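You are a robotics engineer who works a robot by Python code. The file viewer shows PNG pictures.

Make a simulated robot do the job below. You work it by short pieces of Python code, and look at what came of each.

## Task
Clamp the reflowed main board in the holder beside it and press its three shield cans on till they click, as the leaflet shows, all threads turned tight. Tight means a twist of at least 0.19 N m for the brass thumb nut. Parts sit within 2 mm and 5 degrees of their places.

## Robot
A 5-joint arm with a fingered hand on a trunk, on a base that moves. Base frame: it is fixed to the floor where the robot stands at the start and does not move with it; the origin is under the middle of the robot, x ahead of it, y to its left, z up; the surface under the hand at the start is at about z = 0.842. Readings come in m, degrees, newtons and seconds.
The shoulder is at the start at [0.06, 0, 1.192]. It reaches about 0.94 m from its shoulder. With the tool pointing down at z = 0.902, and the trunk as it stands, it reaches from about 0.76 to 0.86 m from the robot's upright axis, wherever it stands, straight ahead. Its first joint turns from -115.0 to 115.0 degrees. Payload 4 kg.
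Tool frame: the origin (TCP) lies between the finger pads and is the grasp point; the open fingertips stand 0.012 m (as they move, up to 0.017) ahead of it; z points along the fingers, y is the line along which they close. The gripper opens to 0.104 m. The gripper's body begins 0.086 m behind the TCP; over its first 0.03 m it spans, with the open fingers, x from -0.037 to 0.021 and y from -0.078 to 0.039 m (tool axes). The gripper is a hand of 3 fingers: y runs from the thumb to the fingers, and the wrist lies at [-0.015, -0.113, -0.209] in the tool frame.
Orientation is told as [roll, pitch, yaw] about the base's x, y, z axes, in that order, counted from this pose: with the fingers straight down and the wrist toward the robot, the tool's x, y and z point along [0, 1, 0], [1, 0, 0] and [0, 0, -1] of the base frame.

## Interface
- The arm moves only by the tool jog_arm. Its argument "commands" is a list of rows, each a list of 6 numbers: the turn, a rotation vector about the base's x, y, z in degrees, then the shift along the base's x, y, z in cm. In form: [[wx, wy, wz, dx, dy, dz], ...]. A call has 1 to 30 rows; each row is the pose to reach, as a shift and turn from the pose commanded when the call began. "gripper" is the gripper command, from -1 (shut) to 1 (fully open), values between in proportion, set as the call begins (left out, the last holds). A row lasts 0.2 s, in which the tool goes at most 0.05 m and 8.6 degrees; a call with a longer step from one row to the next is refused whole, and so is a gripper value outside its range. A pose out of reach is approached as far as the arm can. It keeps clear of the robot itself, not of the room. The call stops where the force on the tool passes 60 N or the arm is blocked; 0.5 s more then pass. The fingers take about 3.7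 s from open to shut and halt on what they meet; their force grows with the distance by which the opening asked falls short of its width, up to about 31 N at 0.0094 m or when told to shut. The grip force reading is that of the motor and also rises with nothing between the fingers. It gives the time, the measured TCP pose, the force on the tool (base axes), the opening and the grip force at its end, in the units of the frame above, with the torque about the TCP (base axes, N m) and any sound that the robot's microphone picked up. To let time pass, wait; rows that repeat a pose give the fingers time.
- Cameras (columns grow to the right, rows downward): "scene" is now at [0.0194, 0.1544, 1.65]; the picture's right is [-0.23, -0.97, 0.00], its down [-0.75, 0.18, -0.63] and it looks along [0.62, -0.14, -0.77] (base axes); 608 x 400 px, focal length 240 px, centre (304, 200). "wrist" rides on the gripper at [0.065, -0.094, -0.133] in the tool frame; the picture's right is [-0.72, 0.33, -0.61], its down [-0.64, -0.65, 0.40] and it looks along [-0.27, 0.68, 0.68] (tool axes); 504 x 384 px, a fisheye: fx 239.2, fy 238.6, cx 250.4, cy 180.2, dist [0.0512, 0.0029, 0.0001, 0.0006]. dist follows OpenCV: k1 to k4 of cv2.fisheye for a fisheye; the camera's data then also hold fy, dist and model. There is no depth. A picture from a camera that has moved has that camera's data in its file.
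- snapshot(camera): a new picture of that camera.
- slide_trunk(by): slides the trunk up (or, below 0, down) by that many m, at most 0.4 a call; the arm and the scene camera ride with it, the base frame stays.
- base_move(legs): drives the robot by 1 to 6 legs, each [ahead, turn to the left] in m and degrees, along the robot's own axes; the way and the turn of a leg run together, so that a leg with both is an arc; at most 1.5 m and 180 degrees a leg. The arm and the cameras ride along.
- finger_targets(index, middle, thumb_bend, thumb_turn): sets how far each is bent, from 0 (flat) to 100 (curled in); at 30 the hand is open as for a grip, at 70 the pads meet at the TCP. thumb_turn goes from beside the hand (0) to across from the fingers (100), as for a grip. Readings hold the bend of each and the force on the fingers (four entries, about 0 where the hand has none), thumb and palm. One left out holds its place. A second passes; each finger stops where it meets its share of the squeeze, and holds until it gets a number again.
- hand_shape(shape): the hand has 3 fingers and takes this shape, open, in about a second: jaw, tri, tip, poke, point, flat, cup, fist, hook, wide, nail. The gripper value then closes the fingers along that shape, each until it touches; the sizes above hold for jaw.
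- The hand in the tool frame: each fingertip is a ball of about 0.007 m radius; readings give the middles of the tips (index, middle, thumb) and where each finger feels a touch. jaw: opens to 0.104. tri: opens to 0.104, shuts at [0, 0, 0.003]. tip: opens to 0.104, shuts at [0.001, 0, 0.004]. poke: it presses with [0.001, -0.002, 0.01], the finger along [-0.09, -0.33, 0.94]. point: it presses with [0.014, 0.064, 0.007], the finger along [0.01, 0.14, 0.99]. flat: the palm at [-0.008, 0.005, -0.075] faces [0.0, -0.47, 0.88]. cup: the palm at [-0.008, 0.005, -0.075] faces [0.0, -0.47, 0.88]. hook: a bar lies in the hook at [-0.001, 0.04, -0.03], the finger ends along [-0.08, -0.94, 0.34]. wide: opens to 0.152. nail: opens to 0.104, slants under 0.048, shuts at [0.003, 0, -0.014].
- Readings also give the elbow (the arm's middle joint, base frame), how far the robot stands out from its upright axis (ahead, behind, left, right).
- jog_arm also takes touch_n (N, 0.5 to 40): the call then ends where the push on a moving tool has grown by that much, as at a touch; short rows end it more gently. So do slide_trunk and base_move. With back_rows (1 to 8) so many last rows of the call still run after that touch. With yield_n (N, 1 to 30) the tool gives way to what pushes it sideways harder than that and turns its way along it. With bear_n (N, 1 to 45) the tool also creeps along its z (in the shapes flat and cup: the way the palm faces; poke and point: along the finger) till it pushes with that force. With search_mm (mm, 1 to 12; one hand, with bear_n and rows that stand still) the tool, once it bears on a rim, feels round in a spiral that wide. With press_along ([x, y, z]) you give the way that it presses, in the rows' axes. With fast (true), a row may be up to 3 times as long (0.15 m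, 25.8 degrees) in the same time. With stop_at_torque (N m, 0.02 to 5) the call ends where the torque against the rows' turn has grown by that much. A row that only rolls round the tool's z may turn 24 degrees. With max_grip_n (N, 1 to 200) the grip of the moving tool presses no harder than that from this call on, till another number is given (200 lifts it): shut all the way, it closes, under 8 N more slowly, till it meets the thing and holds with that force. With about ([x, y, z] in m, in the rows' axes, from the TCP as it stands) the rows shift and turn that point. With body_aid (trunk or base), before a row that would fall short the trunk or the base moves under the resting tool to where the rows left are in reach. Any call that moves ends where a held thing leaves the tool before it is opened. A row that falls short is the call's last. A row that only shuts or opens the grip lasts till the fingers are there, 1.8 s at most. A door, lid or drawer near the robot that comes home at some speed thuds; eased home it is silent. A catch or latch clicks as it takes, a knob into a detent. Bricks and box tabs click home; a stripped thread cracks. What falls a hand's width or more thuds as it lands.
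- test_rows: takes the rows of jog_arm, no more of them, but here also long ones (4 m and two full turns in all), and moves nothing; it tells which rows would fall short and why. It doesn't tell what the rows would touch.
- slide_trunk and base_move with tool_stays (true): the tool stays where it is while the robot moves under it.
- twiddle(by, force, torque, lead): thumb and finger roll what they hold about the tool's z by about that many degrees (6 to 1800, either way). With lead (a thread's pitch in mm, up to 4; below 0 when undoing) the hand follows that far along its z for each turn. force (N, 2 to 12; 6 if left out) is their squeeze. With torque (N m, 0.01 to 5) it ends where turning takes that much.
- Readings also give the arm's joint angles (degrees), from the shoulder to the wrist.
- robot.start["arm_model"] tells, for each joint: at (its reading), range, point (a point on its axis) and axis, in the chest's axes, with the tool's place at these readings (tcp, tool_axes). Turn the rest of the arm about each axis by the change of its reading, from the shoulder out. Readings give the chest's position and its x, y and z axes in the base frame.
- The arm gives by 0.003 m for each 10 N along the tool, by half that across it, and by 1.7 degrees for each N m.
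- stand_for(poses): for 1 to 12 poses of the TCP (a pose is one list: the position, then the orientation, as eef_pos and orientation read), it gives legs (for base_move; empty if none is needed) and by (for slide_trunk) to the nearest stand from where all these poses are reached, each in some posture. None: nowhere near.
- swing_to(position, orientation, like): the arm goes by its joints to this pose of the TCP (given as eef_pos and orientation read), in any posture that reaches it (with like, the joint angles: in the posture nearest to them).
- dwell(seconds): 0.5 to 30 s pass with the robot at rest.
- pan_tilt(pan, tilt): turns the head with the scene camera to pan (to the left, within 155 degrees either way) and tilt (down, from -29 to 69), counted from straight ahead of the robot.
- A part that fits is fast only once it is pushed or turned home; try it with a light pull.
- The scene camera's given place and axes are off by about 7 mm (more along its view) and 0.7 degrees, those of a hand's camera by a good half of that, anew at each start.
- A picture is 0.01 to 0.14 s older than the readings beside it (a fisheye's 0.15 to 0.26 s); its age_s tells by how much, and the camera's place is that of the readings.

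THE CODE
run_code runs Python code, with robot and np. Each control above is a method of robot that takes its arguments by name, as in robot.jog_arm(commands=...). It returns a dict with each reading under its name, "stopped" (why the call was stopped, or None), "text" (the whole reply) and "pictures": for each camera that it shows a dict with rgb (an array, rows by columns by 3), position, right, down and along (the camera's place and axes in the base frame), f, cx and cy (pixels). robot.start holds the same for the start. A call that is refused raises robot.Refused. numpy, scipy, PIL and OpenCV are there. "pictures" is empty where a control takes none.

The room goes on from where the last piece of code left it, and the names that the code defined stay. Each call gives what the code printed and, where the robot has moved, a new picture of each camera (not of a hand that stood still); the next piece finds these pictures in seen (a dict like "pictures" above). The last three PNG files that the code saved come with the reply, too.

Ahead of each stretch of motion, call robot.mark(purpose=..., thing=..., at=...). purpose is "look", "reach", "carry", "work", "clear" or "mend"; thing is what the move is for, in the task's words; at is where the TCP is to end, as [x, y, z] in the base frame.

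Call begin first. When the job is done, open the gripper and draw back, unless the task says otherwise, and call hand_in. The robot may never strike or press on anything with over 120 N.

Request:
begin()

```text
The code runs in /workdir/runs/start0.
time_s: 0.0
eef_pos: [0.5637, 0.0063, 1.0203]
orientation: [-0.5, 0.1, -0.3]
force: [0.8, -0.3, -0.7]
moment: [0.03, -0.02, 0.01]
finger_gap: 0.1035
grasp_force: 0.0
shape: jaw
bend: [30.0, 30.0, 30.0, 97.0]
finger forces: [0.0, 0.0, 0.0, 0.0, 0.0, 0.1]
fingertips: [[0.0067, 0.0578, 0.0026], [-0.0105, 0.0587, 0.004], [-0.0001, -0.0595, 0.0023]]
joint angles: [1.0, 20.7, 0.0, 123.9, 0.0, -1.5, -0.8]
elbow: [0.2165, -0.0009, 1.4979]
trunk travel left (down, up): [-0.705, 0.285]
robot x, y, heading: [0.0019, -0.0031, 0.0]
stands out: [0.64, 0.286, 0.326, 0.326]
chest position: [-0.0009, -0.0003, 1.1928]
chest axes: [[1.0, 0.0, 0.0], [0.0, 1.0, -0.0001], [0.0, 0.0001, 1.0]]
head pan, tilt: [-13.2, 50.7]
at 0 s; pictures: scene, wrist
```

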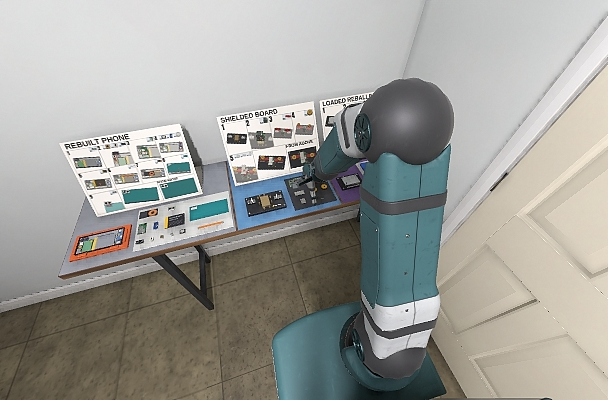

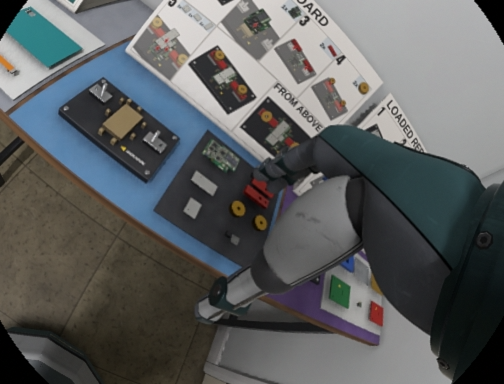

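```python
from PIL import Image
import cv2, json
S=robot.start
for k,v in S.items():
    if k not in('pictures','text'): print(k,v)
for c,p in S['pictures'].items():
    print(c,{k:v for k,v in p.items() if k!='rgb'})
def zoom(p,box,s,name):
    im=Image.fromarray(p['rgb'] if isinstance(p,dict) else p).crop(box)
    im=im.resize((int(im.width*s),int(im.height*s)),Image.BICUBIC); im.save(name)
zoom(S['pictures']['scene'],(205,90,385,235),6,'a.png')
zoom(S['pictures']['wrist'],(110,0,400,180),4,'b.png')
zoom(S['pictures']['wrist'],(40,60,300,280),4.5,'c.png')
```

```text
stopped None
time_s 0.0
eef_pos [0.5637, 0.0063, 1.0203]
orientation [-0.5, 0.1, -0.3]
force [0.8, -0.3, -0.7]
moment [0.03, -0.02, 0.01]
finger_gap 0.1035
grasp_force 0.0
shape jaw
bend [30.0, 30.0, 30.0, 97.0]
finger forces [0.0, 0.0, 0.0, 0.0, 0.0, 0.1]
fingertips [[0.0067, 0.0578, 0.0026], [-0.0105, 0.0587, 0.004], [-0.0001, -0.0595, 0.0023]]
joint angles [1.0, 20.7, 0.0, 123.9, 0.0, -1.5, -0.8]
elbow [0.2165, -0.0009, 1.4979]
trunk travel left (down, up) [-0.705, 0.285]
robot x, y, heading [0.0019, -0.0031, 0.0]
stands out [0.64, 0.286, 0.326, 0.326]
chest position [-0.0009, -0.0003, 1.1928]
chest axes [[1.0, 0.0, 0.0], [0.0, 1.0, -0.0001], [0.0, 0.0001, 1.0]]
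head pan, tilt [-13.2, 50.7]
arm_model {'at': [0.99, 20.67, 0.0, 123.88, 0.0, -1.54, -0.81], 'range': [[-112.0, 112.0], [-18.0, 155.0], [0.0, 0.0], [2.0, 147.0], [0.0, 0.0], [-115.0, 115.0], [-172.0, 172.0]], 'point': [[0.06, -0.0001, -0.0999], [0.06, -0.0001, 0.0001], [0.0959, -0.0007, 0.0953], [0.2147, -0.0028, 0.3044], [0.3109, -0.0045, 0.2336], [0.4508, -0.0069, 0.0372], [0.4929, -0.0076, -0.0187]], 'axis': [[0.0, 0.0001, -1.0], [0.0173, 0.9999, 0.0001], [0.0, 0.0, 0.0], [0.0173, 0.9999, 0.0001], [0.0, 0.0, 0.0], [0.0173, 0.9999, 0.0001], [0.6016, -0.0103, -0.7987]], 'slides': [False, False, False, False, False, False, False], 'tcp': [0.5643, 0.0058, -0.1722], 'tool_axes': [[0.006, 0.9999, -0.0084], [1.0, -0.006, -0.0001], [-0.0002, -0.0084, -1.0]]}
scene {'position': array([0.0194, 0.1544, 1.65  ]), 'right': array([-2.277e-01, -9.737e-01,  1.000e-04]), 'down': array([-0.7531,  0.176 , -0.6339]), 'along': array([ 0.6173, -0.1444, -0.7734]), 'f': 240.5, 'cx': 304.0, 'cy': 200.0, 'age_s': 0.016}
wrist {'position': array([0.4702, 0.0739, 1.1515]), 'right': array([ 0.3217, -0.7161,  0.6195]), 'down': array([-0.656 , -0.6404, -0.3995]), 'along': array([ 0.6828, -0.2779, -0.6758]), 'f': 239.2, 'cx': 250.4, 'cy': 180.2, 'fy': 238.6, 'dist': array([0.0512, 0.0029, 0.0001, 0.0006]), 'model': 'fisheye', 'age_s': 0.24}
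at 0 s; pictures: a.png, b.png, c.png
```

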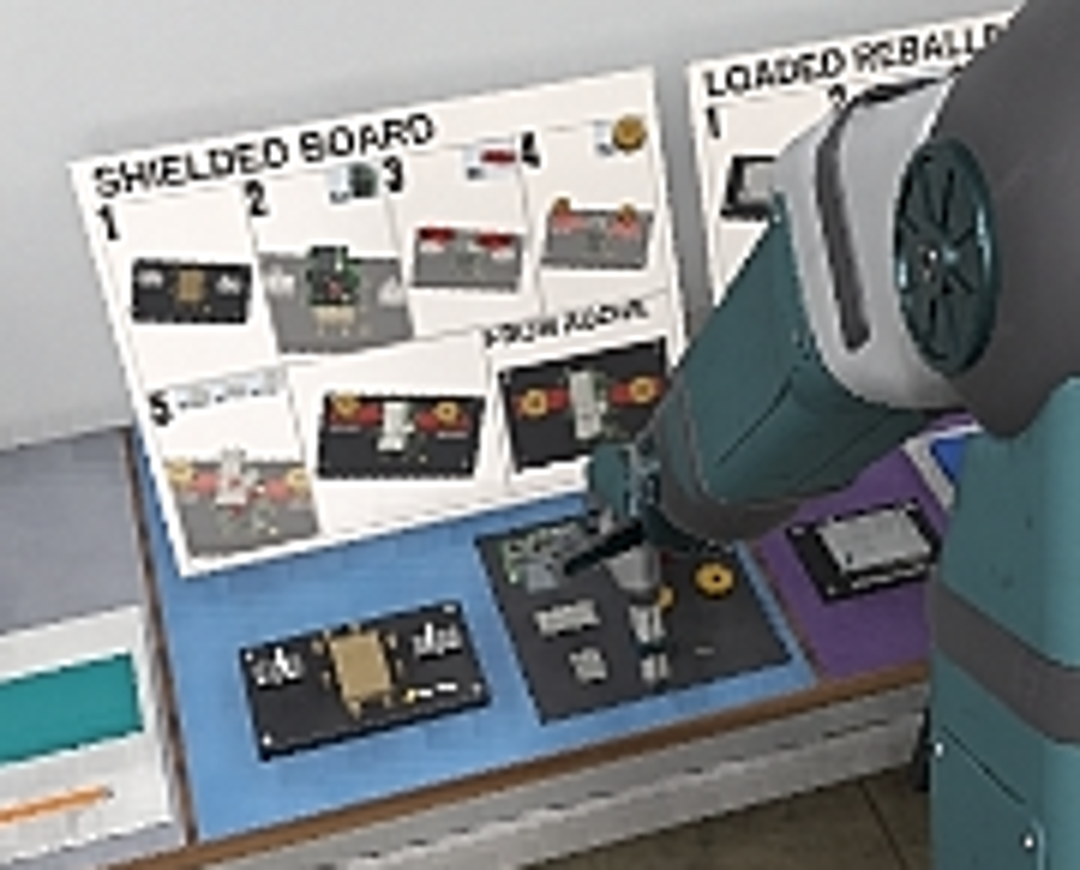

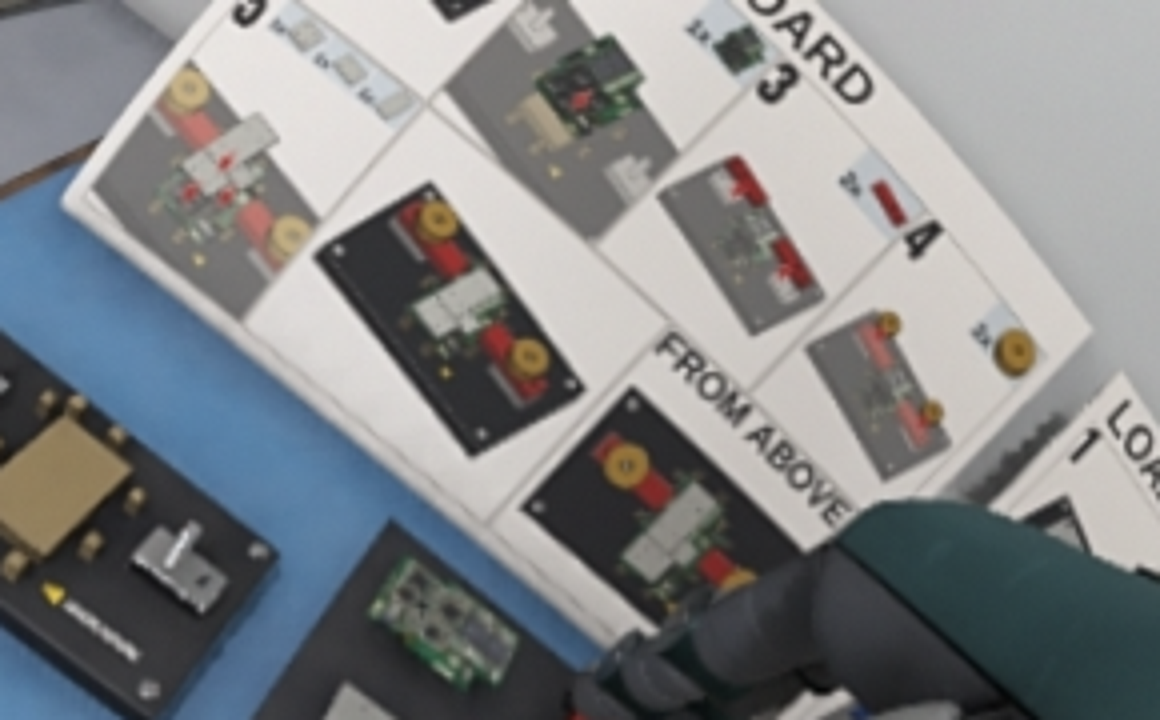

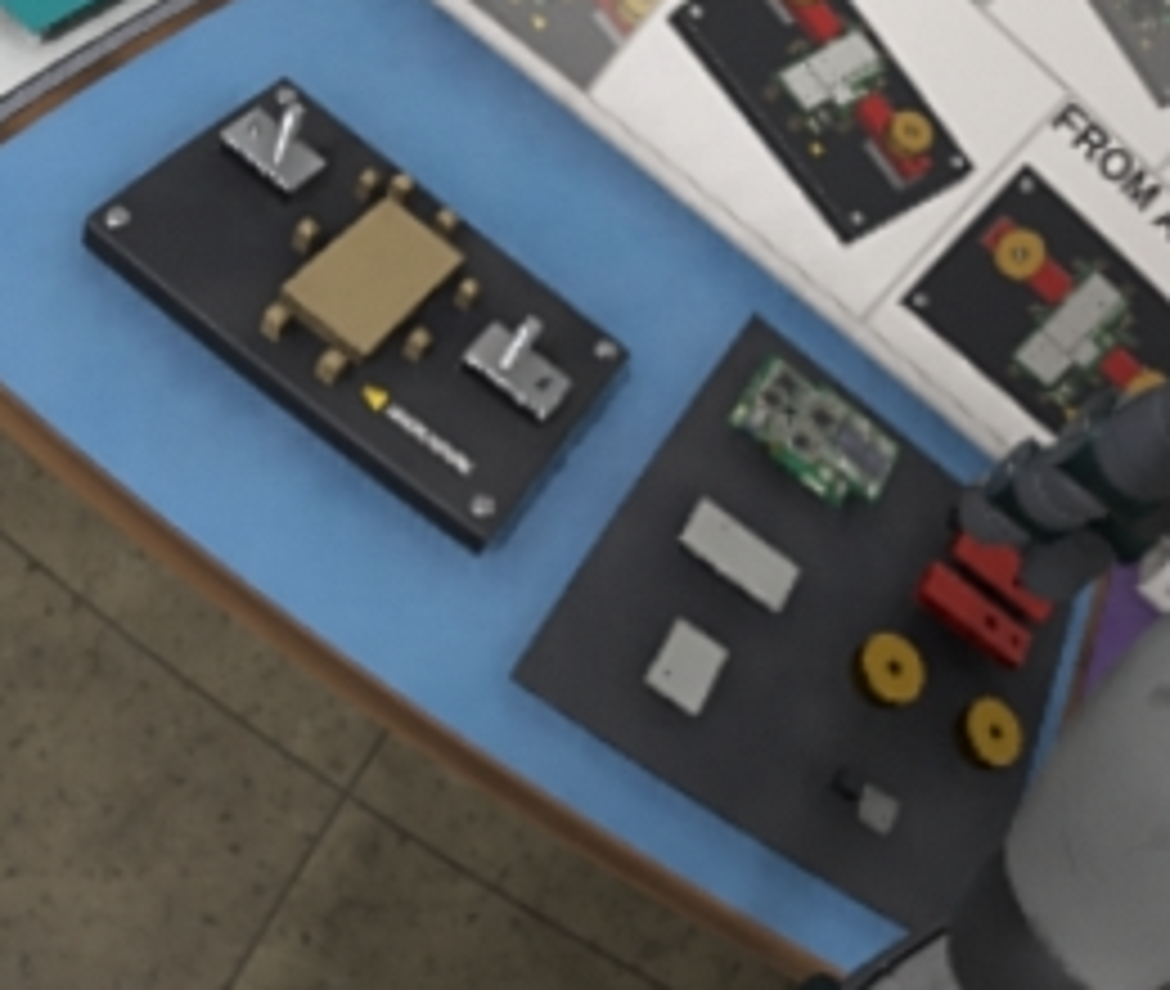

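```python
from scipy.spatial.transform import Rotation as Rot
from PIL import ImageDraw
def camR(p): 
    M=np.array([p['right'],p['down'],p['along']],float)
    u,s,vt=np.linalg.svd(M); return u@vt
def proj(p,X):
    X=np.asarray(X,float); c=(X-np.array(p['position']))@camR(p).T
    if p.get('model')=='fisheye':
        r=np.hypot(c[...,0],c[...,1])+1e-12; th=np.arctan2(r,c[...,2]); k=p['dist']
        td=th*(1+k[0]*th**2+k[1]*th**4+k[2]*th**6+k[3]*th**8)
        return np.stack([p['cx']+p['f']*td*c[...,0]/r,p['cy']+p['fy']*td*c[...,1]/r],-1)
    return np.stack([p['cx']+p['f']*c[...,0]/c[...,2],p['cy']+p['f']*c[...,1]/c[...,2]],-1)
def ray(p,uv):
    u,v=uv
    if p.get('model')=='fisheye':
        a=(u-p['cx'])/p['f']; b=(v-p['cy'])/p['fy']; td=np.hypot(a,b)+1e-12; th=td;k=p['dist']
        for _ in range(30): th=td/(1+k[0]*th**2+k[1]*th**4+k[2]*th**6+k[3]*th**8)
        c=np.array([np.sin(th)*a/td,np.sin(th)*b/td,np.cos(th)])
    else:
        c=np.array([(u-p['cx'])/p['f'],(v-p['cy'])/p['f'],1]);c/=np.linalg.norm(c)
    return camR(p).T@c
def onz(p,uv,z):
    d=ray(p,uv);o=np.array(p['position']);return o+d*(z-o[2])/d[2]
def ortho(p,xr,yr,z,res,name=None,grid=0.01,lab=0.02):
    xs=np.arange(xr[1],xr[0],-res);ys=np.arange(yr[1],yr[0],-res)
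    X=np.stack([*np.meshgrid(xs,ys,indexing='ij'),np.full((len(xs),len(ys)),z)],-1)
    uv=(proj(p,X)-0.5).astype(np.float32)
    a=cv2.remap(p['rgb'],uv[...,0],uv[...,1],cv2.INTER_CUBIC)
    im=Image.fromarray(a)
    if grid:
        d=ImageDraw.Draw(im)
        for x in np.arange(np.ceil(xr[0]/grid)*grid,xr[1],grid):
            for y in np.arange(np.ceil(yr[0]/grid)*grid,yr[1],grid):
                i=(xr[1]-x)/res;j=(yr[1]-y)/res; d.ellipse([j-1,i-1,j+1,i+1],fill=(0,255,255))
        for x in np.arange(np.ceil(xr[0]/lab)*lab,xr[1],lab): d.text((2,(xr[1]-x)/res-5),'%.3f'%x,fill=(255,255,0))
        for y in np.arange(np.ceil(yr[0]/lab)*lab,yr[1],lab): d.text(((yr[1]-y)/res-12,2),'%.3f'%y,fill=(255,255,0))
    if name: im.save(name)
    return im
W0=S['pictures']['wrist'];C0=S['pictures']['scene']
ortho(W0,(0.52,0.82),(-0.15,0.30),0.845,0.0004,'a.png',0.02,0.04)
ortho(C0,(0.52,0.82),(-0.15,0.30),0.845,0.0004,'b.png',0.02,0.04)
ortho(C0,(-0.5,1.4),(-1.2,1.6),0.0,0.0025,'c.png',0.1,0.2)
print([m for m in dir(robot) if not m.startswith('_')])
```

```text
['Refused', 'start']
at 0 s; pictures: a.png, b.png, c.png
```

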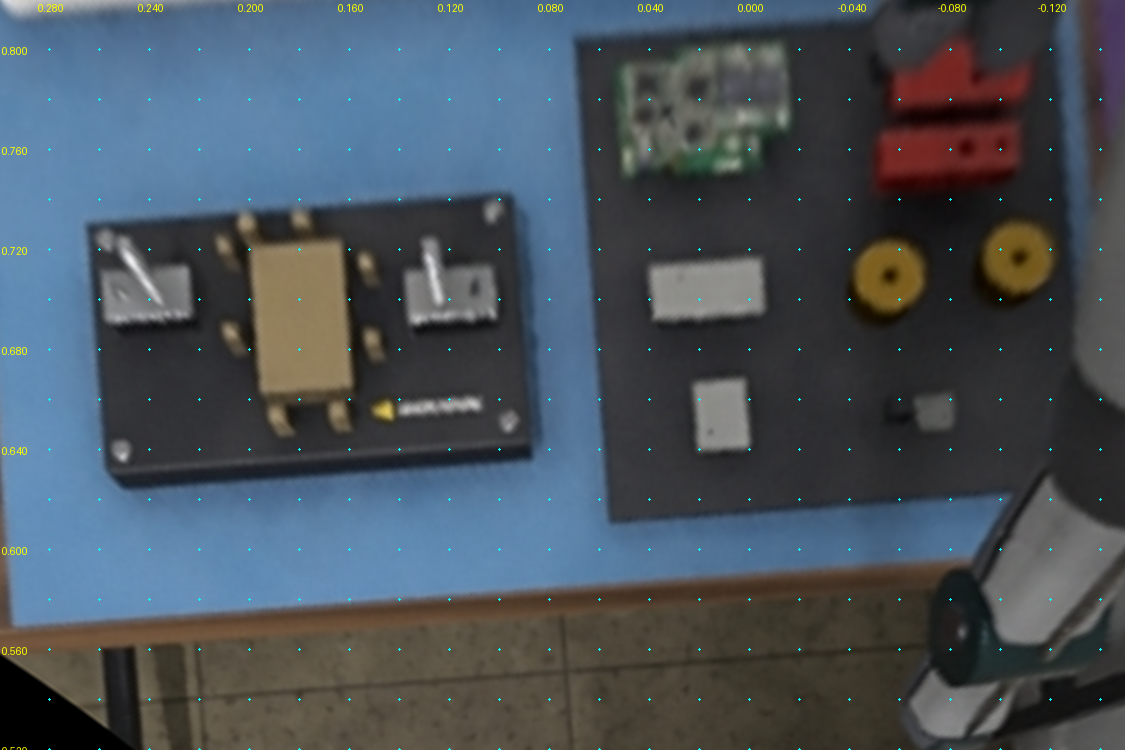

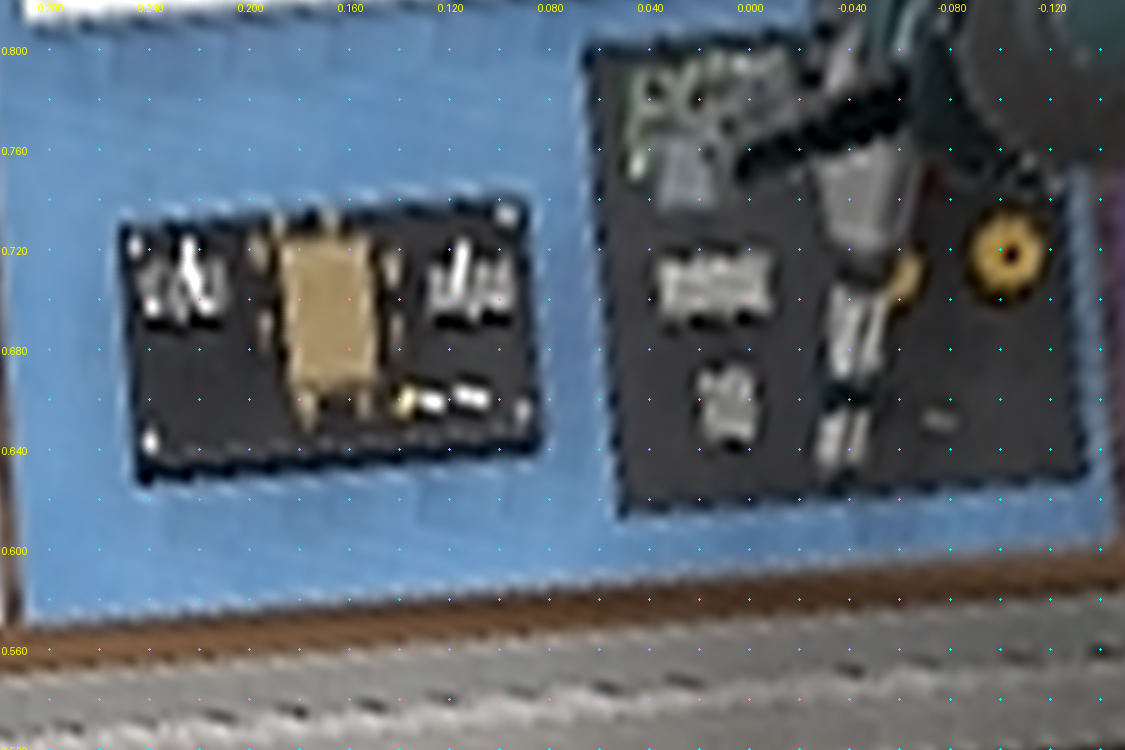

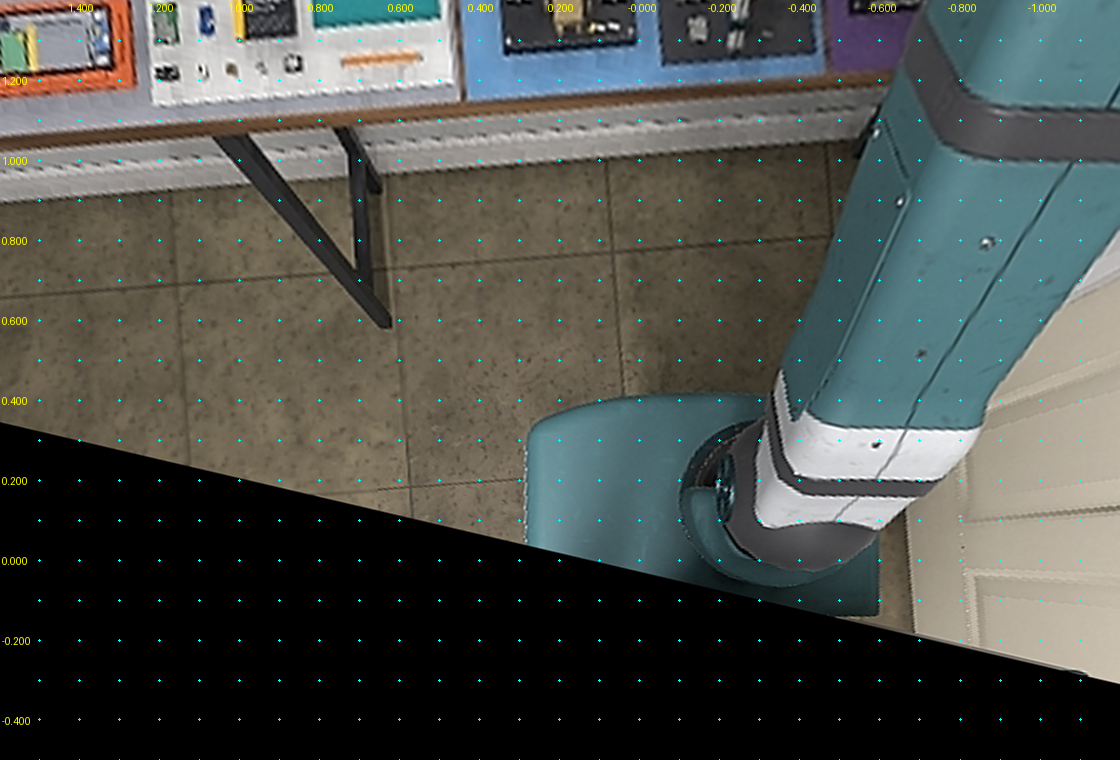

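```python
p0=np.array(S['eef_pos'])
def tr(rows):
    try:
        r=robot.test_rows(commands=rows); print(r['text'])
    except robot.Refused as e: print('REF',e)
for tgt,yaw in [((0.775,0.02,0.85),1.6),((0.65,0.01,0.85),1),((0.65,0.01,0.85),10),((0.65,0.01,0.85),45),((0.65,0.01,0.85),90),((0.68,0.17,0.87),15),((0.68,0.17,0.87),0)]:
    print(tgt,yaw); tr([[0,0,yaw,*((np.array(tgt)-p0)*100)]])
for pose in [[0.775,0.02,0.85,0,0,0],[0.775,0.02,0.85,0,0,45],[0.775,0.02,0.85,0,0,-45],[0.775,0.02,0.85,0,0,-90],[0.68,0.17,0.87,0,0,90],[0.68,0.17,0.87,0,0,-90],[0.68,0.17,0.87,0,0,45],[0.68,0.17,0.87,0,0,-45],[0.68,0.17,0.87,0,0,0]]:
    try: print(pose,robot.stand_for(poses=[pose])['text'])
    except robot.Refused as e: print(pose,'REF',e)
```

```text
(0.775, 0.02, 0.85) 1.6
every row is in reach
fingertips at the last pose, as now bent (base frame): [[0.833, 0.027, 0.846], [0.835, 0.01, 0.845], [0.717, 0.018, 0.847]]
(0.65, 0.01, 0.85) 1
every row is in reach
fingertips at the last pose, as now bent (base frame): [[0.709, 0.016, 0.846], [0.71, -0.001, 0.845], [0.592, 0.009, 0.847]]
(0.65, 0.01, 0.85) 10
would fall short: row 1 (row 1: the arm can't take that pose from this posture; short by 0.131 m and 8.0 degrees; no clear posture reaches the last pose from here; it does with the tool turned by [-5.0, 30.0, 0.0] degrees about the base axes; with body_aid the robot looks for a place from which the rows are in reach)
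fingertips at the last pose, as now bent (base frame): [[0.707, 0.025, 0.846], [0.711, 0.009, 0.845], [0.592, 0.0, 0.847]]
(0.65, 0.01, 0.85) 45
would fall short: row 1 (row 1: the arm can't take that pose from this posture; short by 0.18 m and 44.0 degrees; no clear posture reaches the last pose from here; with body_aid the robot looks for a place from which the rows are in reach)
fingertips at the last pose, as now bent (base frame): [[0.688, 0.055, 0.846], [0.7, 0.043, 0.845], [0.609, -0.032, 0.847]]
(0.65, 0.01, 0.85) 90
would fall short: row 1 (row 1: the arm can't take that pose from this posture; short by 0.185 m and 88.0 degrees; no clear posture reaches the last pose from here; with body_aid the robot looks for a place from which the rows are in reach)
fingertips at the last pose, as now bent (base frame): [[0.645, 0.068, 0.846], [0.662, 0.069, 0.845], [0.65, -0.049, 0.847]]
(0.68, 0.17, 0.87) 15
every row is in reach
fingertips at the last pose, as now bent (base frame): [[0.735, 0.19, 0.866], [0.74, 0.174, 0.865], [0.624, 0.155, 0.867]]
(0.68, 0.17, 0.87) 0
would fall short: row 1 (row 1: the arm can't take that pose from this posture; short by 0.21 m and 2.0 degrees; no clear posture reaches the last pose from here; with body_aid the robot looks for a place from which the rows are in reach)
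fingertips at the last pose, as now bent (base frame): [[0.739, 0.175, 0.866], [0.74, 0.158, 0.865], [0.622, 0.17, 0.867]]
[0.775, 0.02, 0.85, 0, 0, 0] legs: [[0.075, 0.0]]
by: 0.0
[0.775, 0.02, 0.85, 0, 0, 45] legs: None
by: None
[0.775, 0.02, 0.85, 0, 0, -45] legs: None
by: None
[0.775, 0.02, 0.85, 0, 0, -90] legs: None
by: None
[0.68, 0.17, 0.87, 0, 0, 90] legs: None
by: None
[0.68, 0.17, 0.87, 0, 0, -90] legs: None
by: None
[0.68, 0.17, 0.87, 0, 0, 45] legs: None
by: None
[0.68, 0.17, 0.87, 0, 0, -45] legs: None
by: None
[0.68, 0.17, 0.87, 0, 0, 0] legs: [[0.0, -90.0], [-0.15, 0.0], [0.0, 90.0]]
by: 0.0
at 0 s; pictures: scene, wrist
```

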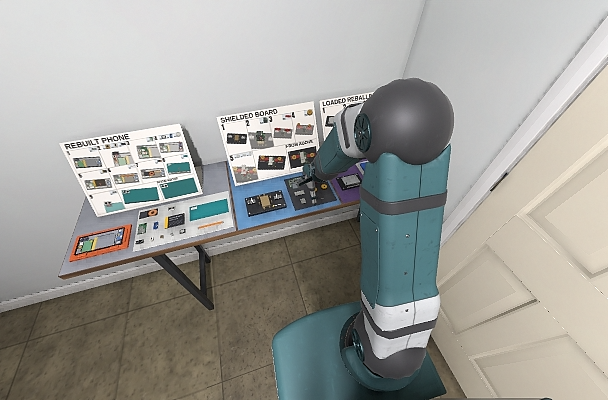

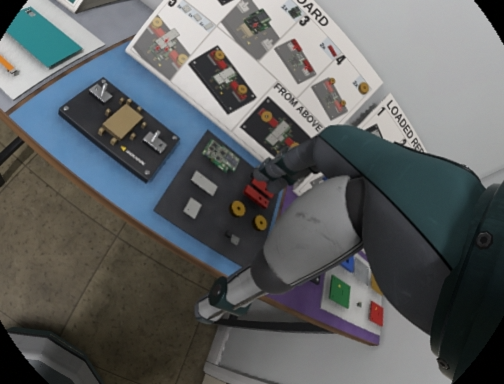

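```python
def tri(obs):
    A=np.zeros((3,3));b=np.zeros(3)
    for p,uv in obs:
        d=ray(p,uv);M=np.eye(3)-np.outer(d,d);A+=M;b+=M@np.array(p['position'])
    X=np.linalg.solve(A,b)
    return X,[np.round(proj(p,X)-np.array(uv),1) for p,uv in obs]
BL=onz(C0,(205+182/6,90+575/6),0.842); print(BL)
# leaflet plane: bottom edge along the table, leaning back
ex=np.array([np.sin(np.radians(3.7)),-np.cos(np.radians(3.7)),0])
d=ray(C0,(205+68/6,90+160/6)); o=np.array(C0['position'])
t=((BL-o)@ex)/(d@ex); TL=o+t*d; print(TL)
def plane_view(p,O,ex,ey,ur,vr,res,name=None,interp=cv2.INTER_LANCZOS4):
    us=np.arange(ur[0],ur[1],res);vs=np.arange(vr[1],vr[0],-res)
    X=O+us[None,:,None]*ex+vs[:,None,None]*ey
    uv=(proj(p,X)-0.5).astype(np.float32)
    im=Image.fromarray(cv2.remap(p['rgb'],uv[...,0],uv[...,1],interp))
    if name: im.save(name)
    return im
ey=(TL-BL)/np.linalg.norm(TL-BL);print(ey,np.linalg.norm(TL-BL))
nx=np.array([np.cos(np.radians(3.7)),np.sin(np.radians(3.7)),0])
for a,n in((25,'a.png'),):
    ey=nx*np.sin(np.radians(a))+np.array([0,0,np.cos(np.radians(a))])
    plane_view(W0,BL,ex,ey,(-0.02,0.42),(-0.01,0.31),0.0003,n)
    plane_view(C0,BL,ex,ey,(-0.02,0.42),(-0.01,0.31),0.0004,'b.png')
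```

```text
[0.81702593 0.289682   0.842     ]
[0.9400754  0.29763926 1.11957606]
[0.40512551 0.02619829 0.91388564] 0.3037317232593239
at 0 s; pictures: a.png, b.png
```

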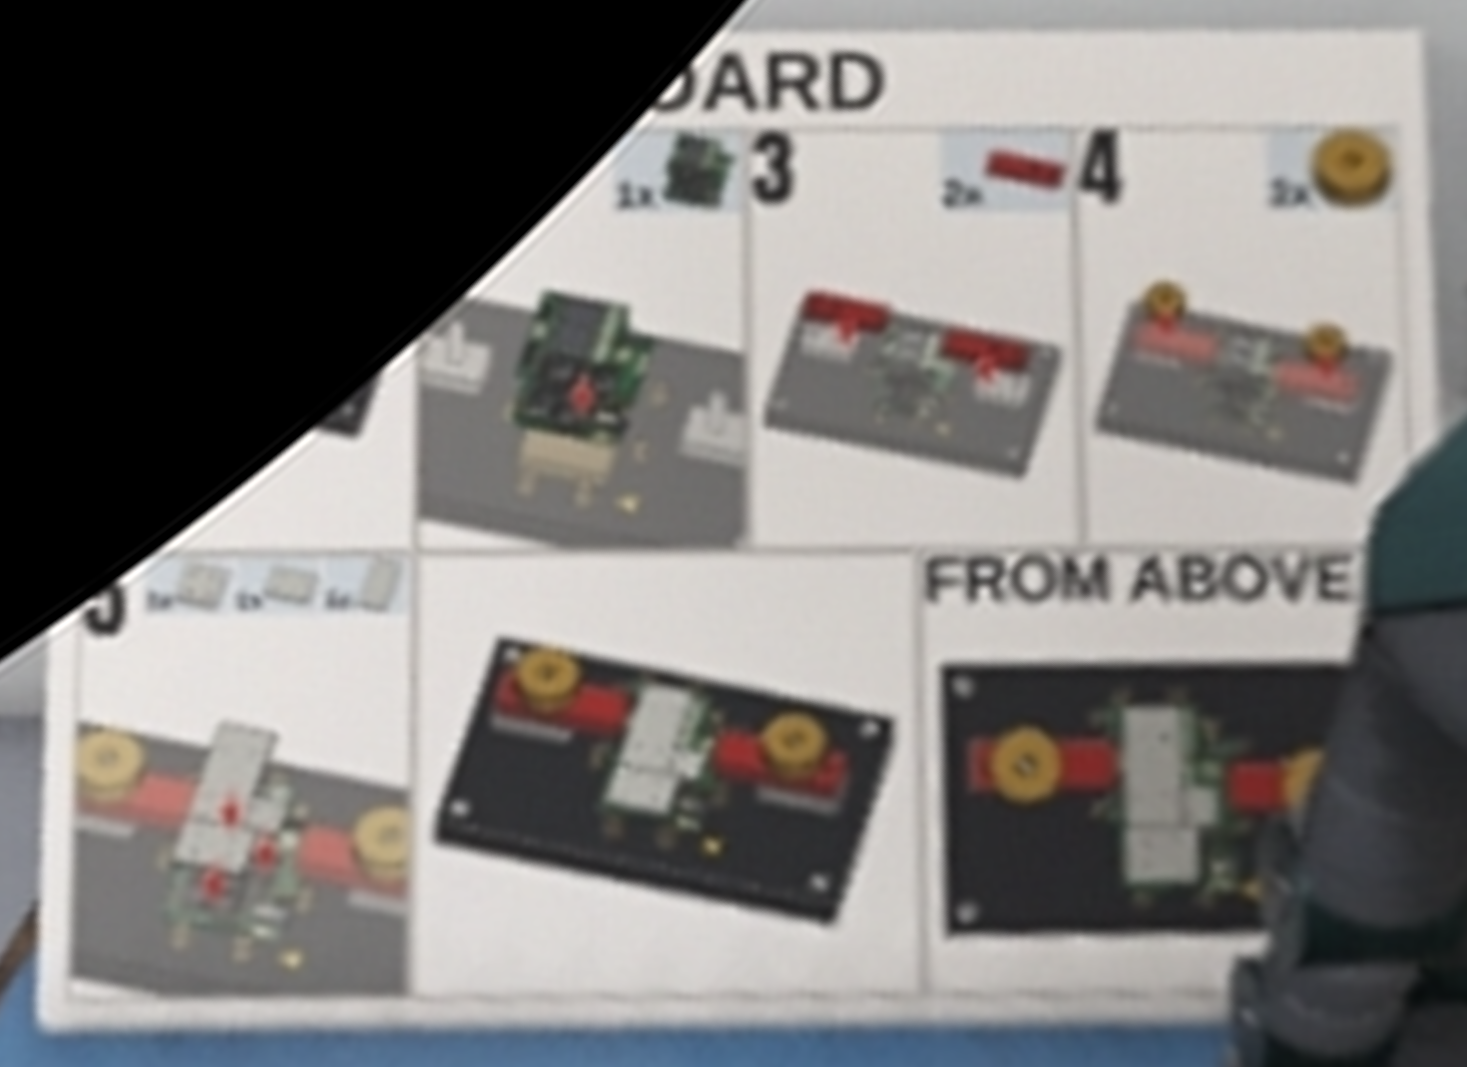

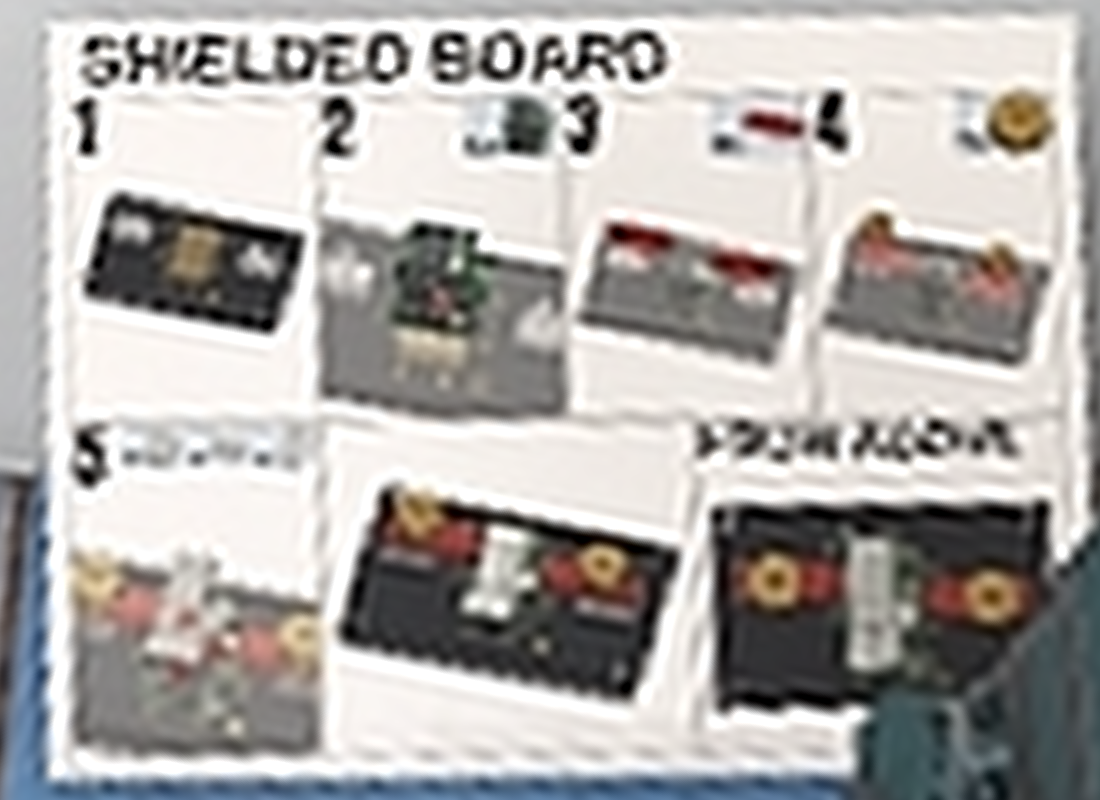

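```python
import time, pickle
AM=S['arm_model']
R0=np.array([[0,1,0],[1,0,0],[0,0,-1]],float).T
def Rori(o): return Rot.from_euler('xyz',o,degrees=True).as_matrix()@R0
def ori(R): return Rot.from_matrix(R@R0.T).as_euler('xyz',degrees=True)
def Rz(a): return Rot.from_euler('z',a,degrees=True).as_matrix()
def Rx(a): return Rot.from_euler('x',a,degrees=True).as_matrix()
def Ry(a): return Rot.from_euler('y',a,degrees=True).as_matrix()
def fk(q,pts=False):
    R=np.eye(3);t=np.zeros(3);P=[]
    for i in range(7):
        ax=np.array(AM['axis'][i]);pt=np.array(AM['point'][i]);P.append(R@pt+t)
        if np.linalg.norm(ax)<.5: continue
        Ri=Rot.from_rotvec(ax/np.linalg.norm(ax)*np.radians(q[i]-AM['at'][i])).as_matrix()
        t=R@(pt-Ri@pt)+t;R=R@Ri
    out=(R@np.array(AM['tcp'])+t,R@np.array(AM['tool_axes']).T)
    return out+(P,) if pts else out
pt,Rt,P=fk(AM['at'],True)
print(ori(Rt),pt+np.array(S['chest position']))
A_T=Rt.T@np.array(AM['axis'][6]);W_T=Rt.T@(P[5]-pt);print('roll axis',A_T,'wrist',W_T,'rollpt',Rt.T@(P[6]-pt))
q=np.array(AM['at']);q[0]=0;q[6]=0;a=fk(q,True);print(a[0],ori(a[1]),np.round(a[2],4))
Rm=Rori(S['orientation'])
print('cam in tool',Rm.T@(W0['position']-p0),'\n',camR(W0)@Rm)
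print('cam in tool (model)',Rt.T@(W0['position']-p0),'\n',camR(W0)@Rt)
print(np.linalg.norm(P[3]-P[1]),np.linalg.norm(P[5]-P[3]))
```

```text
[-0.48132301  0.00714995 -0.34382374] [0.5634 0.0055 1.0206]
roll axis [1.9710000e-05 6.0174167e-01 7.9866620e-01] wrist [-0.01513869 -0.11344474 -0.20927062] rollpt [-0.01511646 -0.07133495 -0.15337316]
[ 0.56429074  0.01501313 -0.17207263] [ 0.00604748  0.00438351 -0.00074124] [[ 6.000e-02 -1.000e-04 -9.990e-02]
 [ 6.000e-02 -1.000e-04  1.000e-04]
 [ 9.590e-02 -1.000e-04  9.530e-02]
 [ 2.147e-01 -1.000e-04  3.044e-01]
 [ 3.109e-01 -2.000e-04  2.336e-01]
 [ 4.509e-01 -1.000e-04  3.720e-02]
 [ 4.930e-01 -1.000e-04 -1.870e-02]]
cam in tool [ 0.06596347 -0.09408151 -0.13161664] 
 [[-0.71974311  0.32437214 -0.61380174]
 [-0.64026207 -0.65194553  0.4062407 ]
 [-0.26839214  0.68538292  0.67691647]]
cam in tool (model) [ 0.06593016 -0.09391872 -0.13174914] 
 [[-0.71925548  0.3259434  -0.61354165]
 [-0.64087293 -0.65212357  0.40500969]
 [-0.26806717  0.6844938   0.67794129]]
0.3413764344532294 0.3565892034260151
at 0 s; pictures: none, as the robot has not moved
```

```python
LOG=[];PICS=[]
last=S
def keep(r,tag=''):
    global last
    if 'eef_pos' in r: last=r
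    LOG.append((tag,{k:v for k,v in r.items() if k!='pictures'}))
    return r
def show(r,keys=('stopped','time_s','eef_pos','orientation','force','moment','finger_gap','grasp_force','fingertips','finger forces','joint angles')):
    print(' | '.join('%s %s'%(k,r.get(k)) for k in keys))
    ex=[k for k in r if k not in S and k not in keys]
    if ex: print('  extra:',{k:r[k] for k in ex})
def snap(tag):
    r=robot.snapshot(camera='wrist');p=r['pictures']['wrist']
    p=dict(p);p['tag']=tag;p['rd']={k:v for k,v in (r if 'eef_pos' in r else last).items() if k not in('pictures','text')}
    PICS.append(p);return p
W0=dict(W0);W0['tag']='start';W0['rd']={k:v for k,v in S.items() if k not in('pictures','text')};PICS.append(W0)
E0=np.degrees(np.arctan2(A_T[1],A_T[2]))
a0=R0@A_T/np.linalg.norm(A_T)
def shoulder(r=None):
    r=r or last
    return np.array(r['chest position'])+0.06*np.array(r['chest axes'][0])
def Rrel(e,r): return Ry(-(e-E0))@Rot.from_rotvec(a0*np.radians(r)).as_matrix()@R0
def feas(pos,e=None,r=0,sh=None):
    e=E0 if e is None else e
    sh=shoulder() if sh is None else sh
    Rr=Rrel(e,r); off=-(Rr@W_T)[1]
    d=np.array(pos[:2])-sh[:2]
    th=np.degrees(np.arctan2(d[1],d[0])-np.arcsin(off/np.linalg.norm(d)))
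    return Rz(th)@Rr
def er_of(R,pos,sh=None):
    sh=shoulder() if sh is None else sh
    w=np.array(pos)+R@W_T-sh; th=np.degrees(np.arctan2(w[1],w[0]))
    a=Rz(-th)@R@A_T; e=np.degrees(np.arctan2(a[0],-a[2]))
    M=Ry(e-E0)@Rz(-th)@R@R0.T
    return e,np.degrees(Rot.from_matrix(M).as_rotvec()@a0),th
CMD={'p':p0.copy(),'R':R0.copy(),'e':E0,'r':-0.8}
def plan(wps,step=0.03,astep=7.0,ease=True):
    # wps: list of (x,y,z[,e,r]); returns list of (pos,R,e,r)
    cur=np.array([*CMD['p'],CMD['e'],CMD['r']]);out=[]
    for w in wps:
        w=np.array(list(w)+list(cur[len(w):]),float)
        ang=np.degrees(Rot.from_matrix(feas(w[:3],w[3],w[4])@feas(cur[:3],cur[3],cur[4]).T).magnitude())
        ang=max(ang,np.hypot(*(w-cur)[3:]))
        n=int(max(1,np.ceil(np.linalg.norm((w-cur)[:3])/step-1e-6),np.ceil(ang/astep)))
        for i in range(1,n+1):
            v=cur+(w-cur)*i/n; out.append((v[:3],feas(v[:3],v[3],v[4]),v[3],v[4]))
        cur=w
    return out
def torows(pl):
    return [[*map(float,np.degrees(Rot.from_matrix(R@CMD['R'].T).as_rotvec())),*map(float,(p-CMD['p'])*100)] for p,R,e,r in pl]
def go(wps,step=0.03,astep=7.0,hold=0,tag='',quiet=False,**kw):
    pl=plan(wps,step,astep);pl+= [pl[-1]]*hold
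    while pl:
        part,pl=pl[:30],pl[30:]
        r=keep(robot.jog_arm(commands=torows(part),**kw),tag)
        p,R,e,rr=part[-1]
        if r['stopped'] or 'bear_n' in kw or 'yield_n' in kw:
            pm=np.array(r['eef_pos']);Rm=Rori(r['orientation'])
            if Rot.from_matrix(Rm@R.T).magnitude()>np.radians(1.0):
                R=Rm;e,rr,_=er_of(Rm,pm)
            CMD.update(p=pm,R=R,e=e,r=rr)
            if r['stopped']: break
        else: CMD.update(p=p.copy(),R=R,e=e,r=rr)
    if not quiet: show(r); print('  cmd',np.round(CMD['p'],4),np.round(ori(CMD['R']),2))
    return r
def test(wps,step=0.03):
    print(robot.test_rows(commands=torows(plan(wps,step))[-30:])['text'])
robot.mark(purpose='look',thing='shield cans and main board',at=[0.66,-0.06,0.90])
r=keep(robot.hand_shape(shape='nail'));print(r['text'])
r=go([(0.66,-0.06,0.90)],gripper=0.0)
print(r['text'])
WA=snap('A');print({k:v for k,v in WA.items() if k not in('rgb',)})
ortho(WA,(0.60,0.82),(-0.15,0.10),0.845,0.0002,'a.png',0.02,0.02)
zoom(WA,(0,0,504,384),2.5,'b.png')
```

```text
time_s: 0.9
eef_pos: [0.5636, 0.0063, 1.0204]
orientation: [-0.5, 0.1, -0.3]
force: [0.1, -0.7, -0.5]
moment: [0.06, 0.01, 0.02]
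finger_gap: 0.103
grasp_force: 0.0
shape: nail
bend: [31.0, 90.0, 30.0, 97.0]
finger forces: [0.1, 0.0, 0.0, 0.0, 0.0, 0.1]
fingertips: [[0.001, 0.0579, 0.0036], [-0.0098, -0.003, -0.042], [-0.0001, -0.0595, 0.0023]]
joint angles: [1.0, 20.7, 0.0, 123.9, 0.0, -1.5, -0.8]
elbow: [0.2165, -0.0009, 1.4979]
trunk travel left (down, up): [-0.705, 0.285]
robot x, y, heading: [0.0019, -0.0031, 0.0]
stands out: [0.631, 0.286, 0.326, 0.326]
chest position: [-0.0009, -0.0003, 1.1928]
chest axes: [[1.0, 0.0, 0.0], [0.0, 1.0, -0.0001], [0.0, 0.0001, 1.0]]
head pan, tilt: [-13.2, 50.7]
stopped None | time_s 2.6 | eef_pos [0.6616, -0.0603, 0.8988] | orientation [-0.5, 0.1, -6.4] | force [0.2, -0.6, -0.1] | moment [-0.04, 0.05, -0.01] | finger_gap 0.0524 | grasp_force 0.0 | fingertips [[0.0, 0.0318, -0.0115], [-0.0084, -0.0043, -0.0467], [-0.0006, -0.0333, -0.0107]] | finger forces [0.0, 0.1, 0.0, 0.0, 0.1, 0.0] | joint angles [7.1, 47.7, 0.0, 101.3, 0.0, -5.9, -0.9]
  extra: {"joints allow a turn about the tool's z of": [0.0, 0.0]}
  cmd [ 0.66 -0.06  0.9 ] [-0.48  0.   -6.42]
time_s: 2.6
eef_pos: [0.6616, -0.0603, 0.8988]
orientation: [-0.5, 0.1, -6.4]
force: [0.2, -0.6, -0.1]
moment: [-0.04, 0.05, -0.01]
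finger_gap: 0.0524
grasp_force: 0.0
shape: nail
bend: [57.0, 93.0, 38.0, 100.0]
finger forces: [0.0, 0.1, 0.0, 0.0, 0.1, 0.0]
fingertips: [[0.0, 0.0318, -0.0115], [-0.0084, -0.0043, -0.0467], [-0.0006, -0.0333, -0.0107]]
joint angles: [7.1, 47.7, 0.0, 101.3, 0.0, -5.9, -0.9]
elbow: [0.333, -0.033, 1.3939]
joints allow a turn about the tool's z of: [0.0, 0.0]
trunk travel left (down, up): [-0.705, 0.285]
robot x, y, heading: [0.0019, -0.0031, 0.0]
stands out: [0.73, 0.286, 0.326, 0.326]
chest position: [-0.0009, -0.0004, 1.1928]
chest axes: [[1.0, 0.0, 0.0], [0.0, 1.0, 0.0], [0.0, 0.0, 1.0]]
head pan, tilt: [-13.2, 50.7]
{'position': array([0.5743, 0.0165, 1.0309]), 'right': array([ 0.2445, -0.746 ,  0.6194]), 'down': array([-0.7219, -0.5665, -0.3974]), 'along': array([ 0.6474, -0.3501, -0.6771]), 'f': 239.2, 'cx': 250.4, 'cy': 180.2, 'fy': 238.6, 'dist': array([0.0512, 0.0029, 0.0001, 0.0006]), 'model': 'fisheye', 'age_s': 0.239, 'tag': 'A', 'rd': {'stopped': None, 'time_s': 2.6, 'eef_pos': [0.6616, -0.0603, 0.8988], 'orientation': [-0.5, 0.1, -6.4], 'force': [0.2, -0.6, -0.1], 'moment': [-0.04, 0.05, -0.01], 'finger_gap': 0.0524, 'grasp_force': 0.0, 'shape': 'nail', 'bend': [57.0, 93.0, 38.0, 100.0], 'finger forces': [0.0, 0.1, 0.0, 0.0, 0.1, 0.0], 'fingertips': [[0.0, 0.0318, -0.0115], [-0.0084, -0.0043, -0.0467], [-0.0006, -0.0333, -0.0107]], 'joint angles': [7.1, 47.7, 0.0, 101.3, 0.0, -5.9, -0.9], 'elbow': [0.333, -0.033, 1.3939], "joints allow a turn about the tool's z of": [0.0, 0.0], 'trunk travel left (down, up)': [-0.705, 0.285], 'robot x, y, heading': [0.0019, -0.0031, 0.0], 'stands out': [0.73, 0.286, 0.326, 0.326], 'chest position': [-0.0009, -0.0004, 1.1928], 'chest axes': [[1.0, 0.0, 0.0], [0.0, 1.0, 0.0], [0.0, 0.0, 1.0]], 'head pan, tilt': [-13.2, 50.7]}}
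at 3 s; pictures: scene, wrist, a.png, b.png
```

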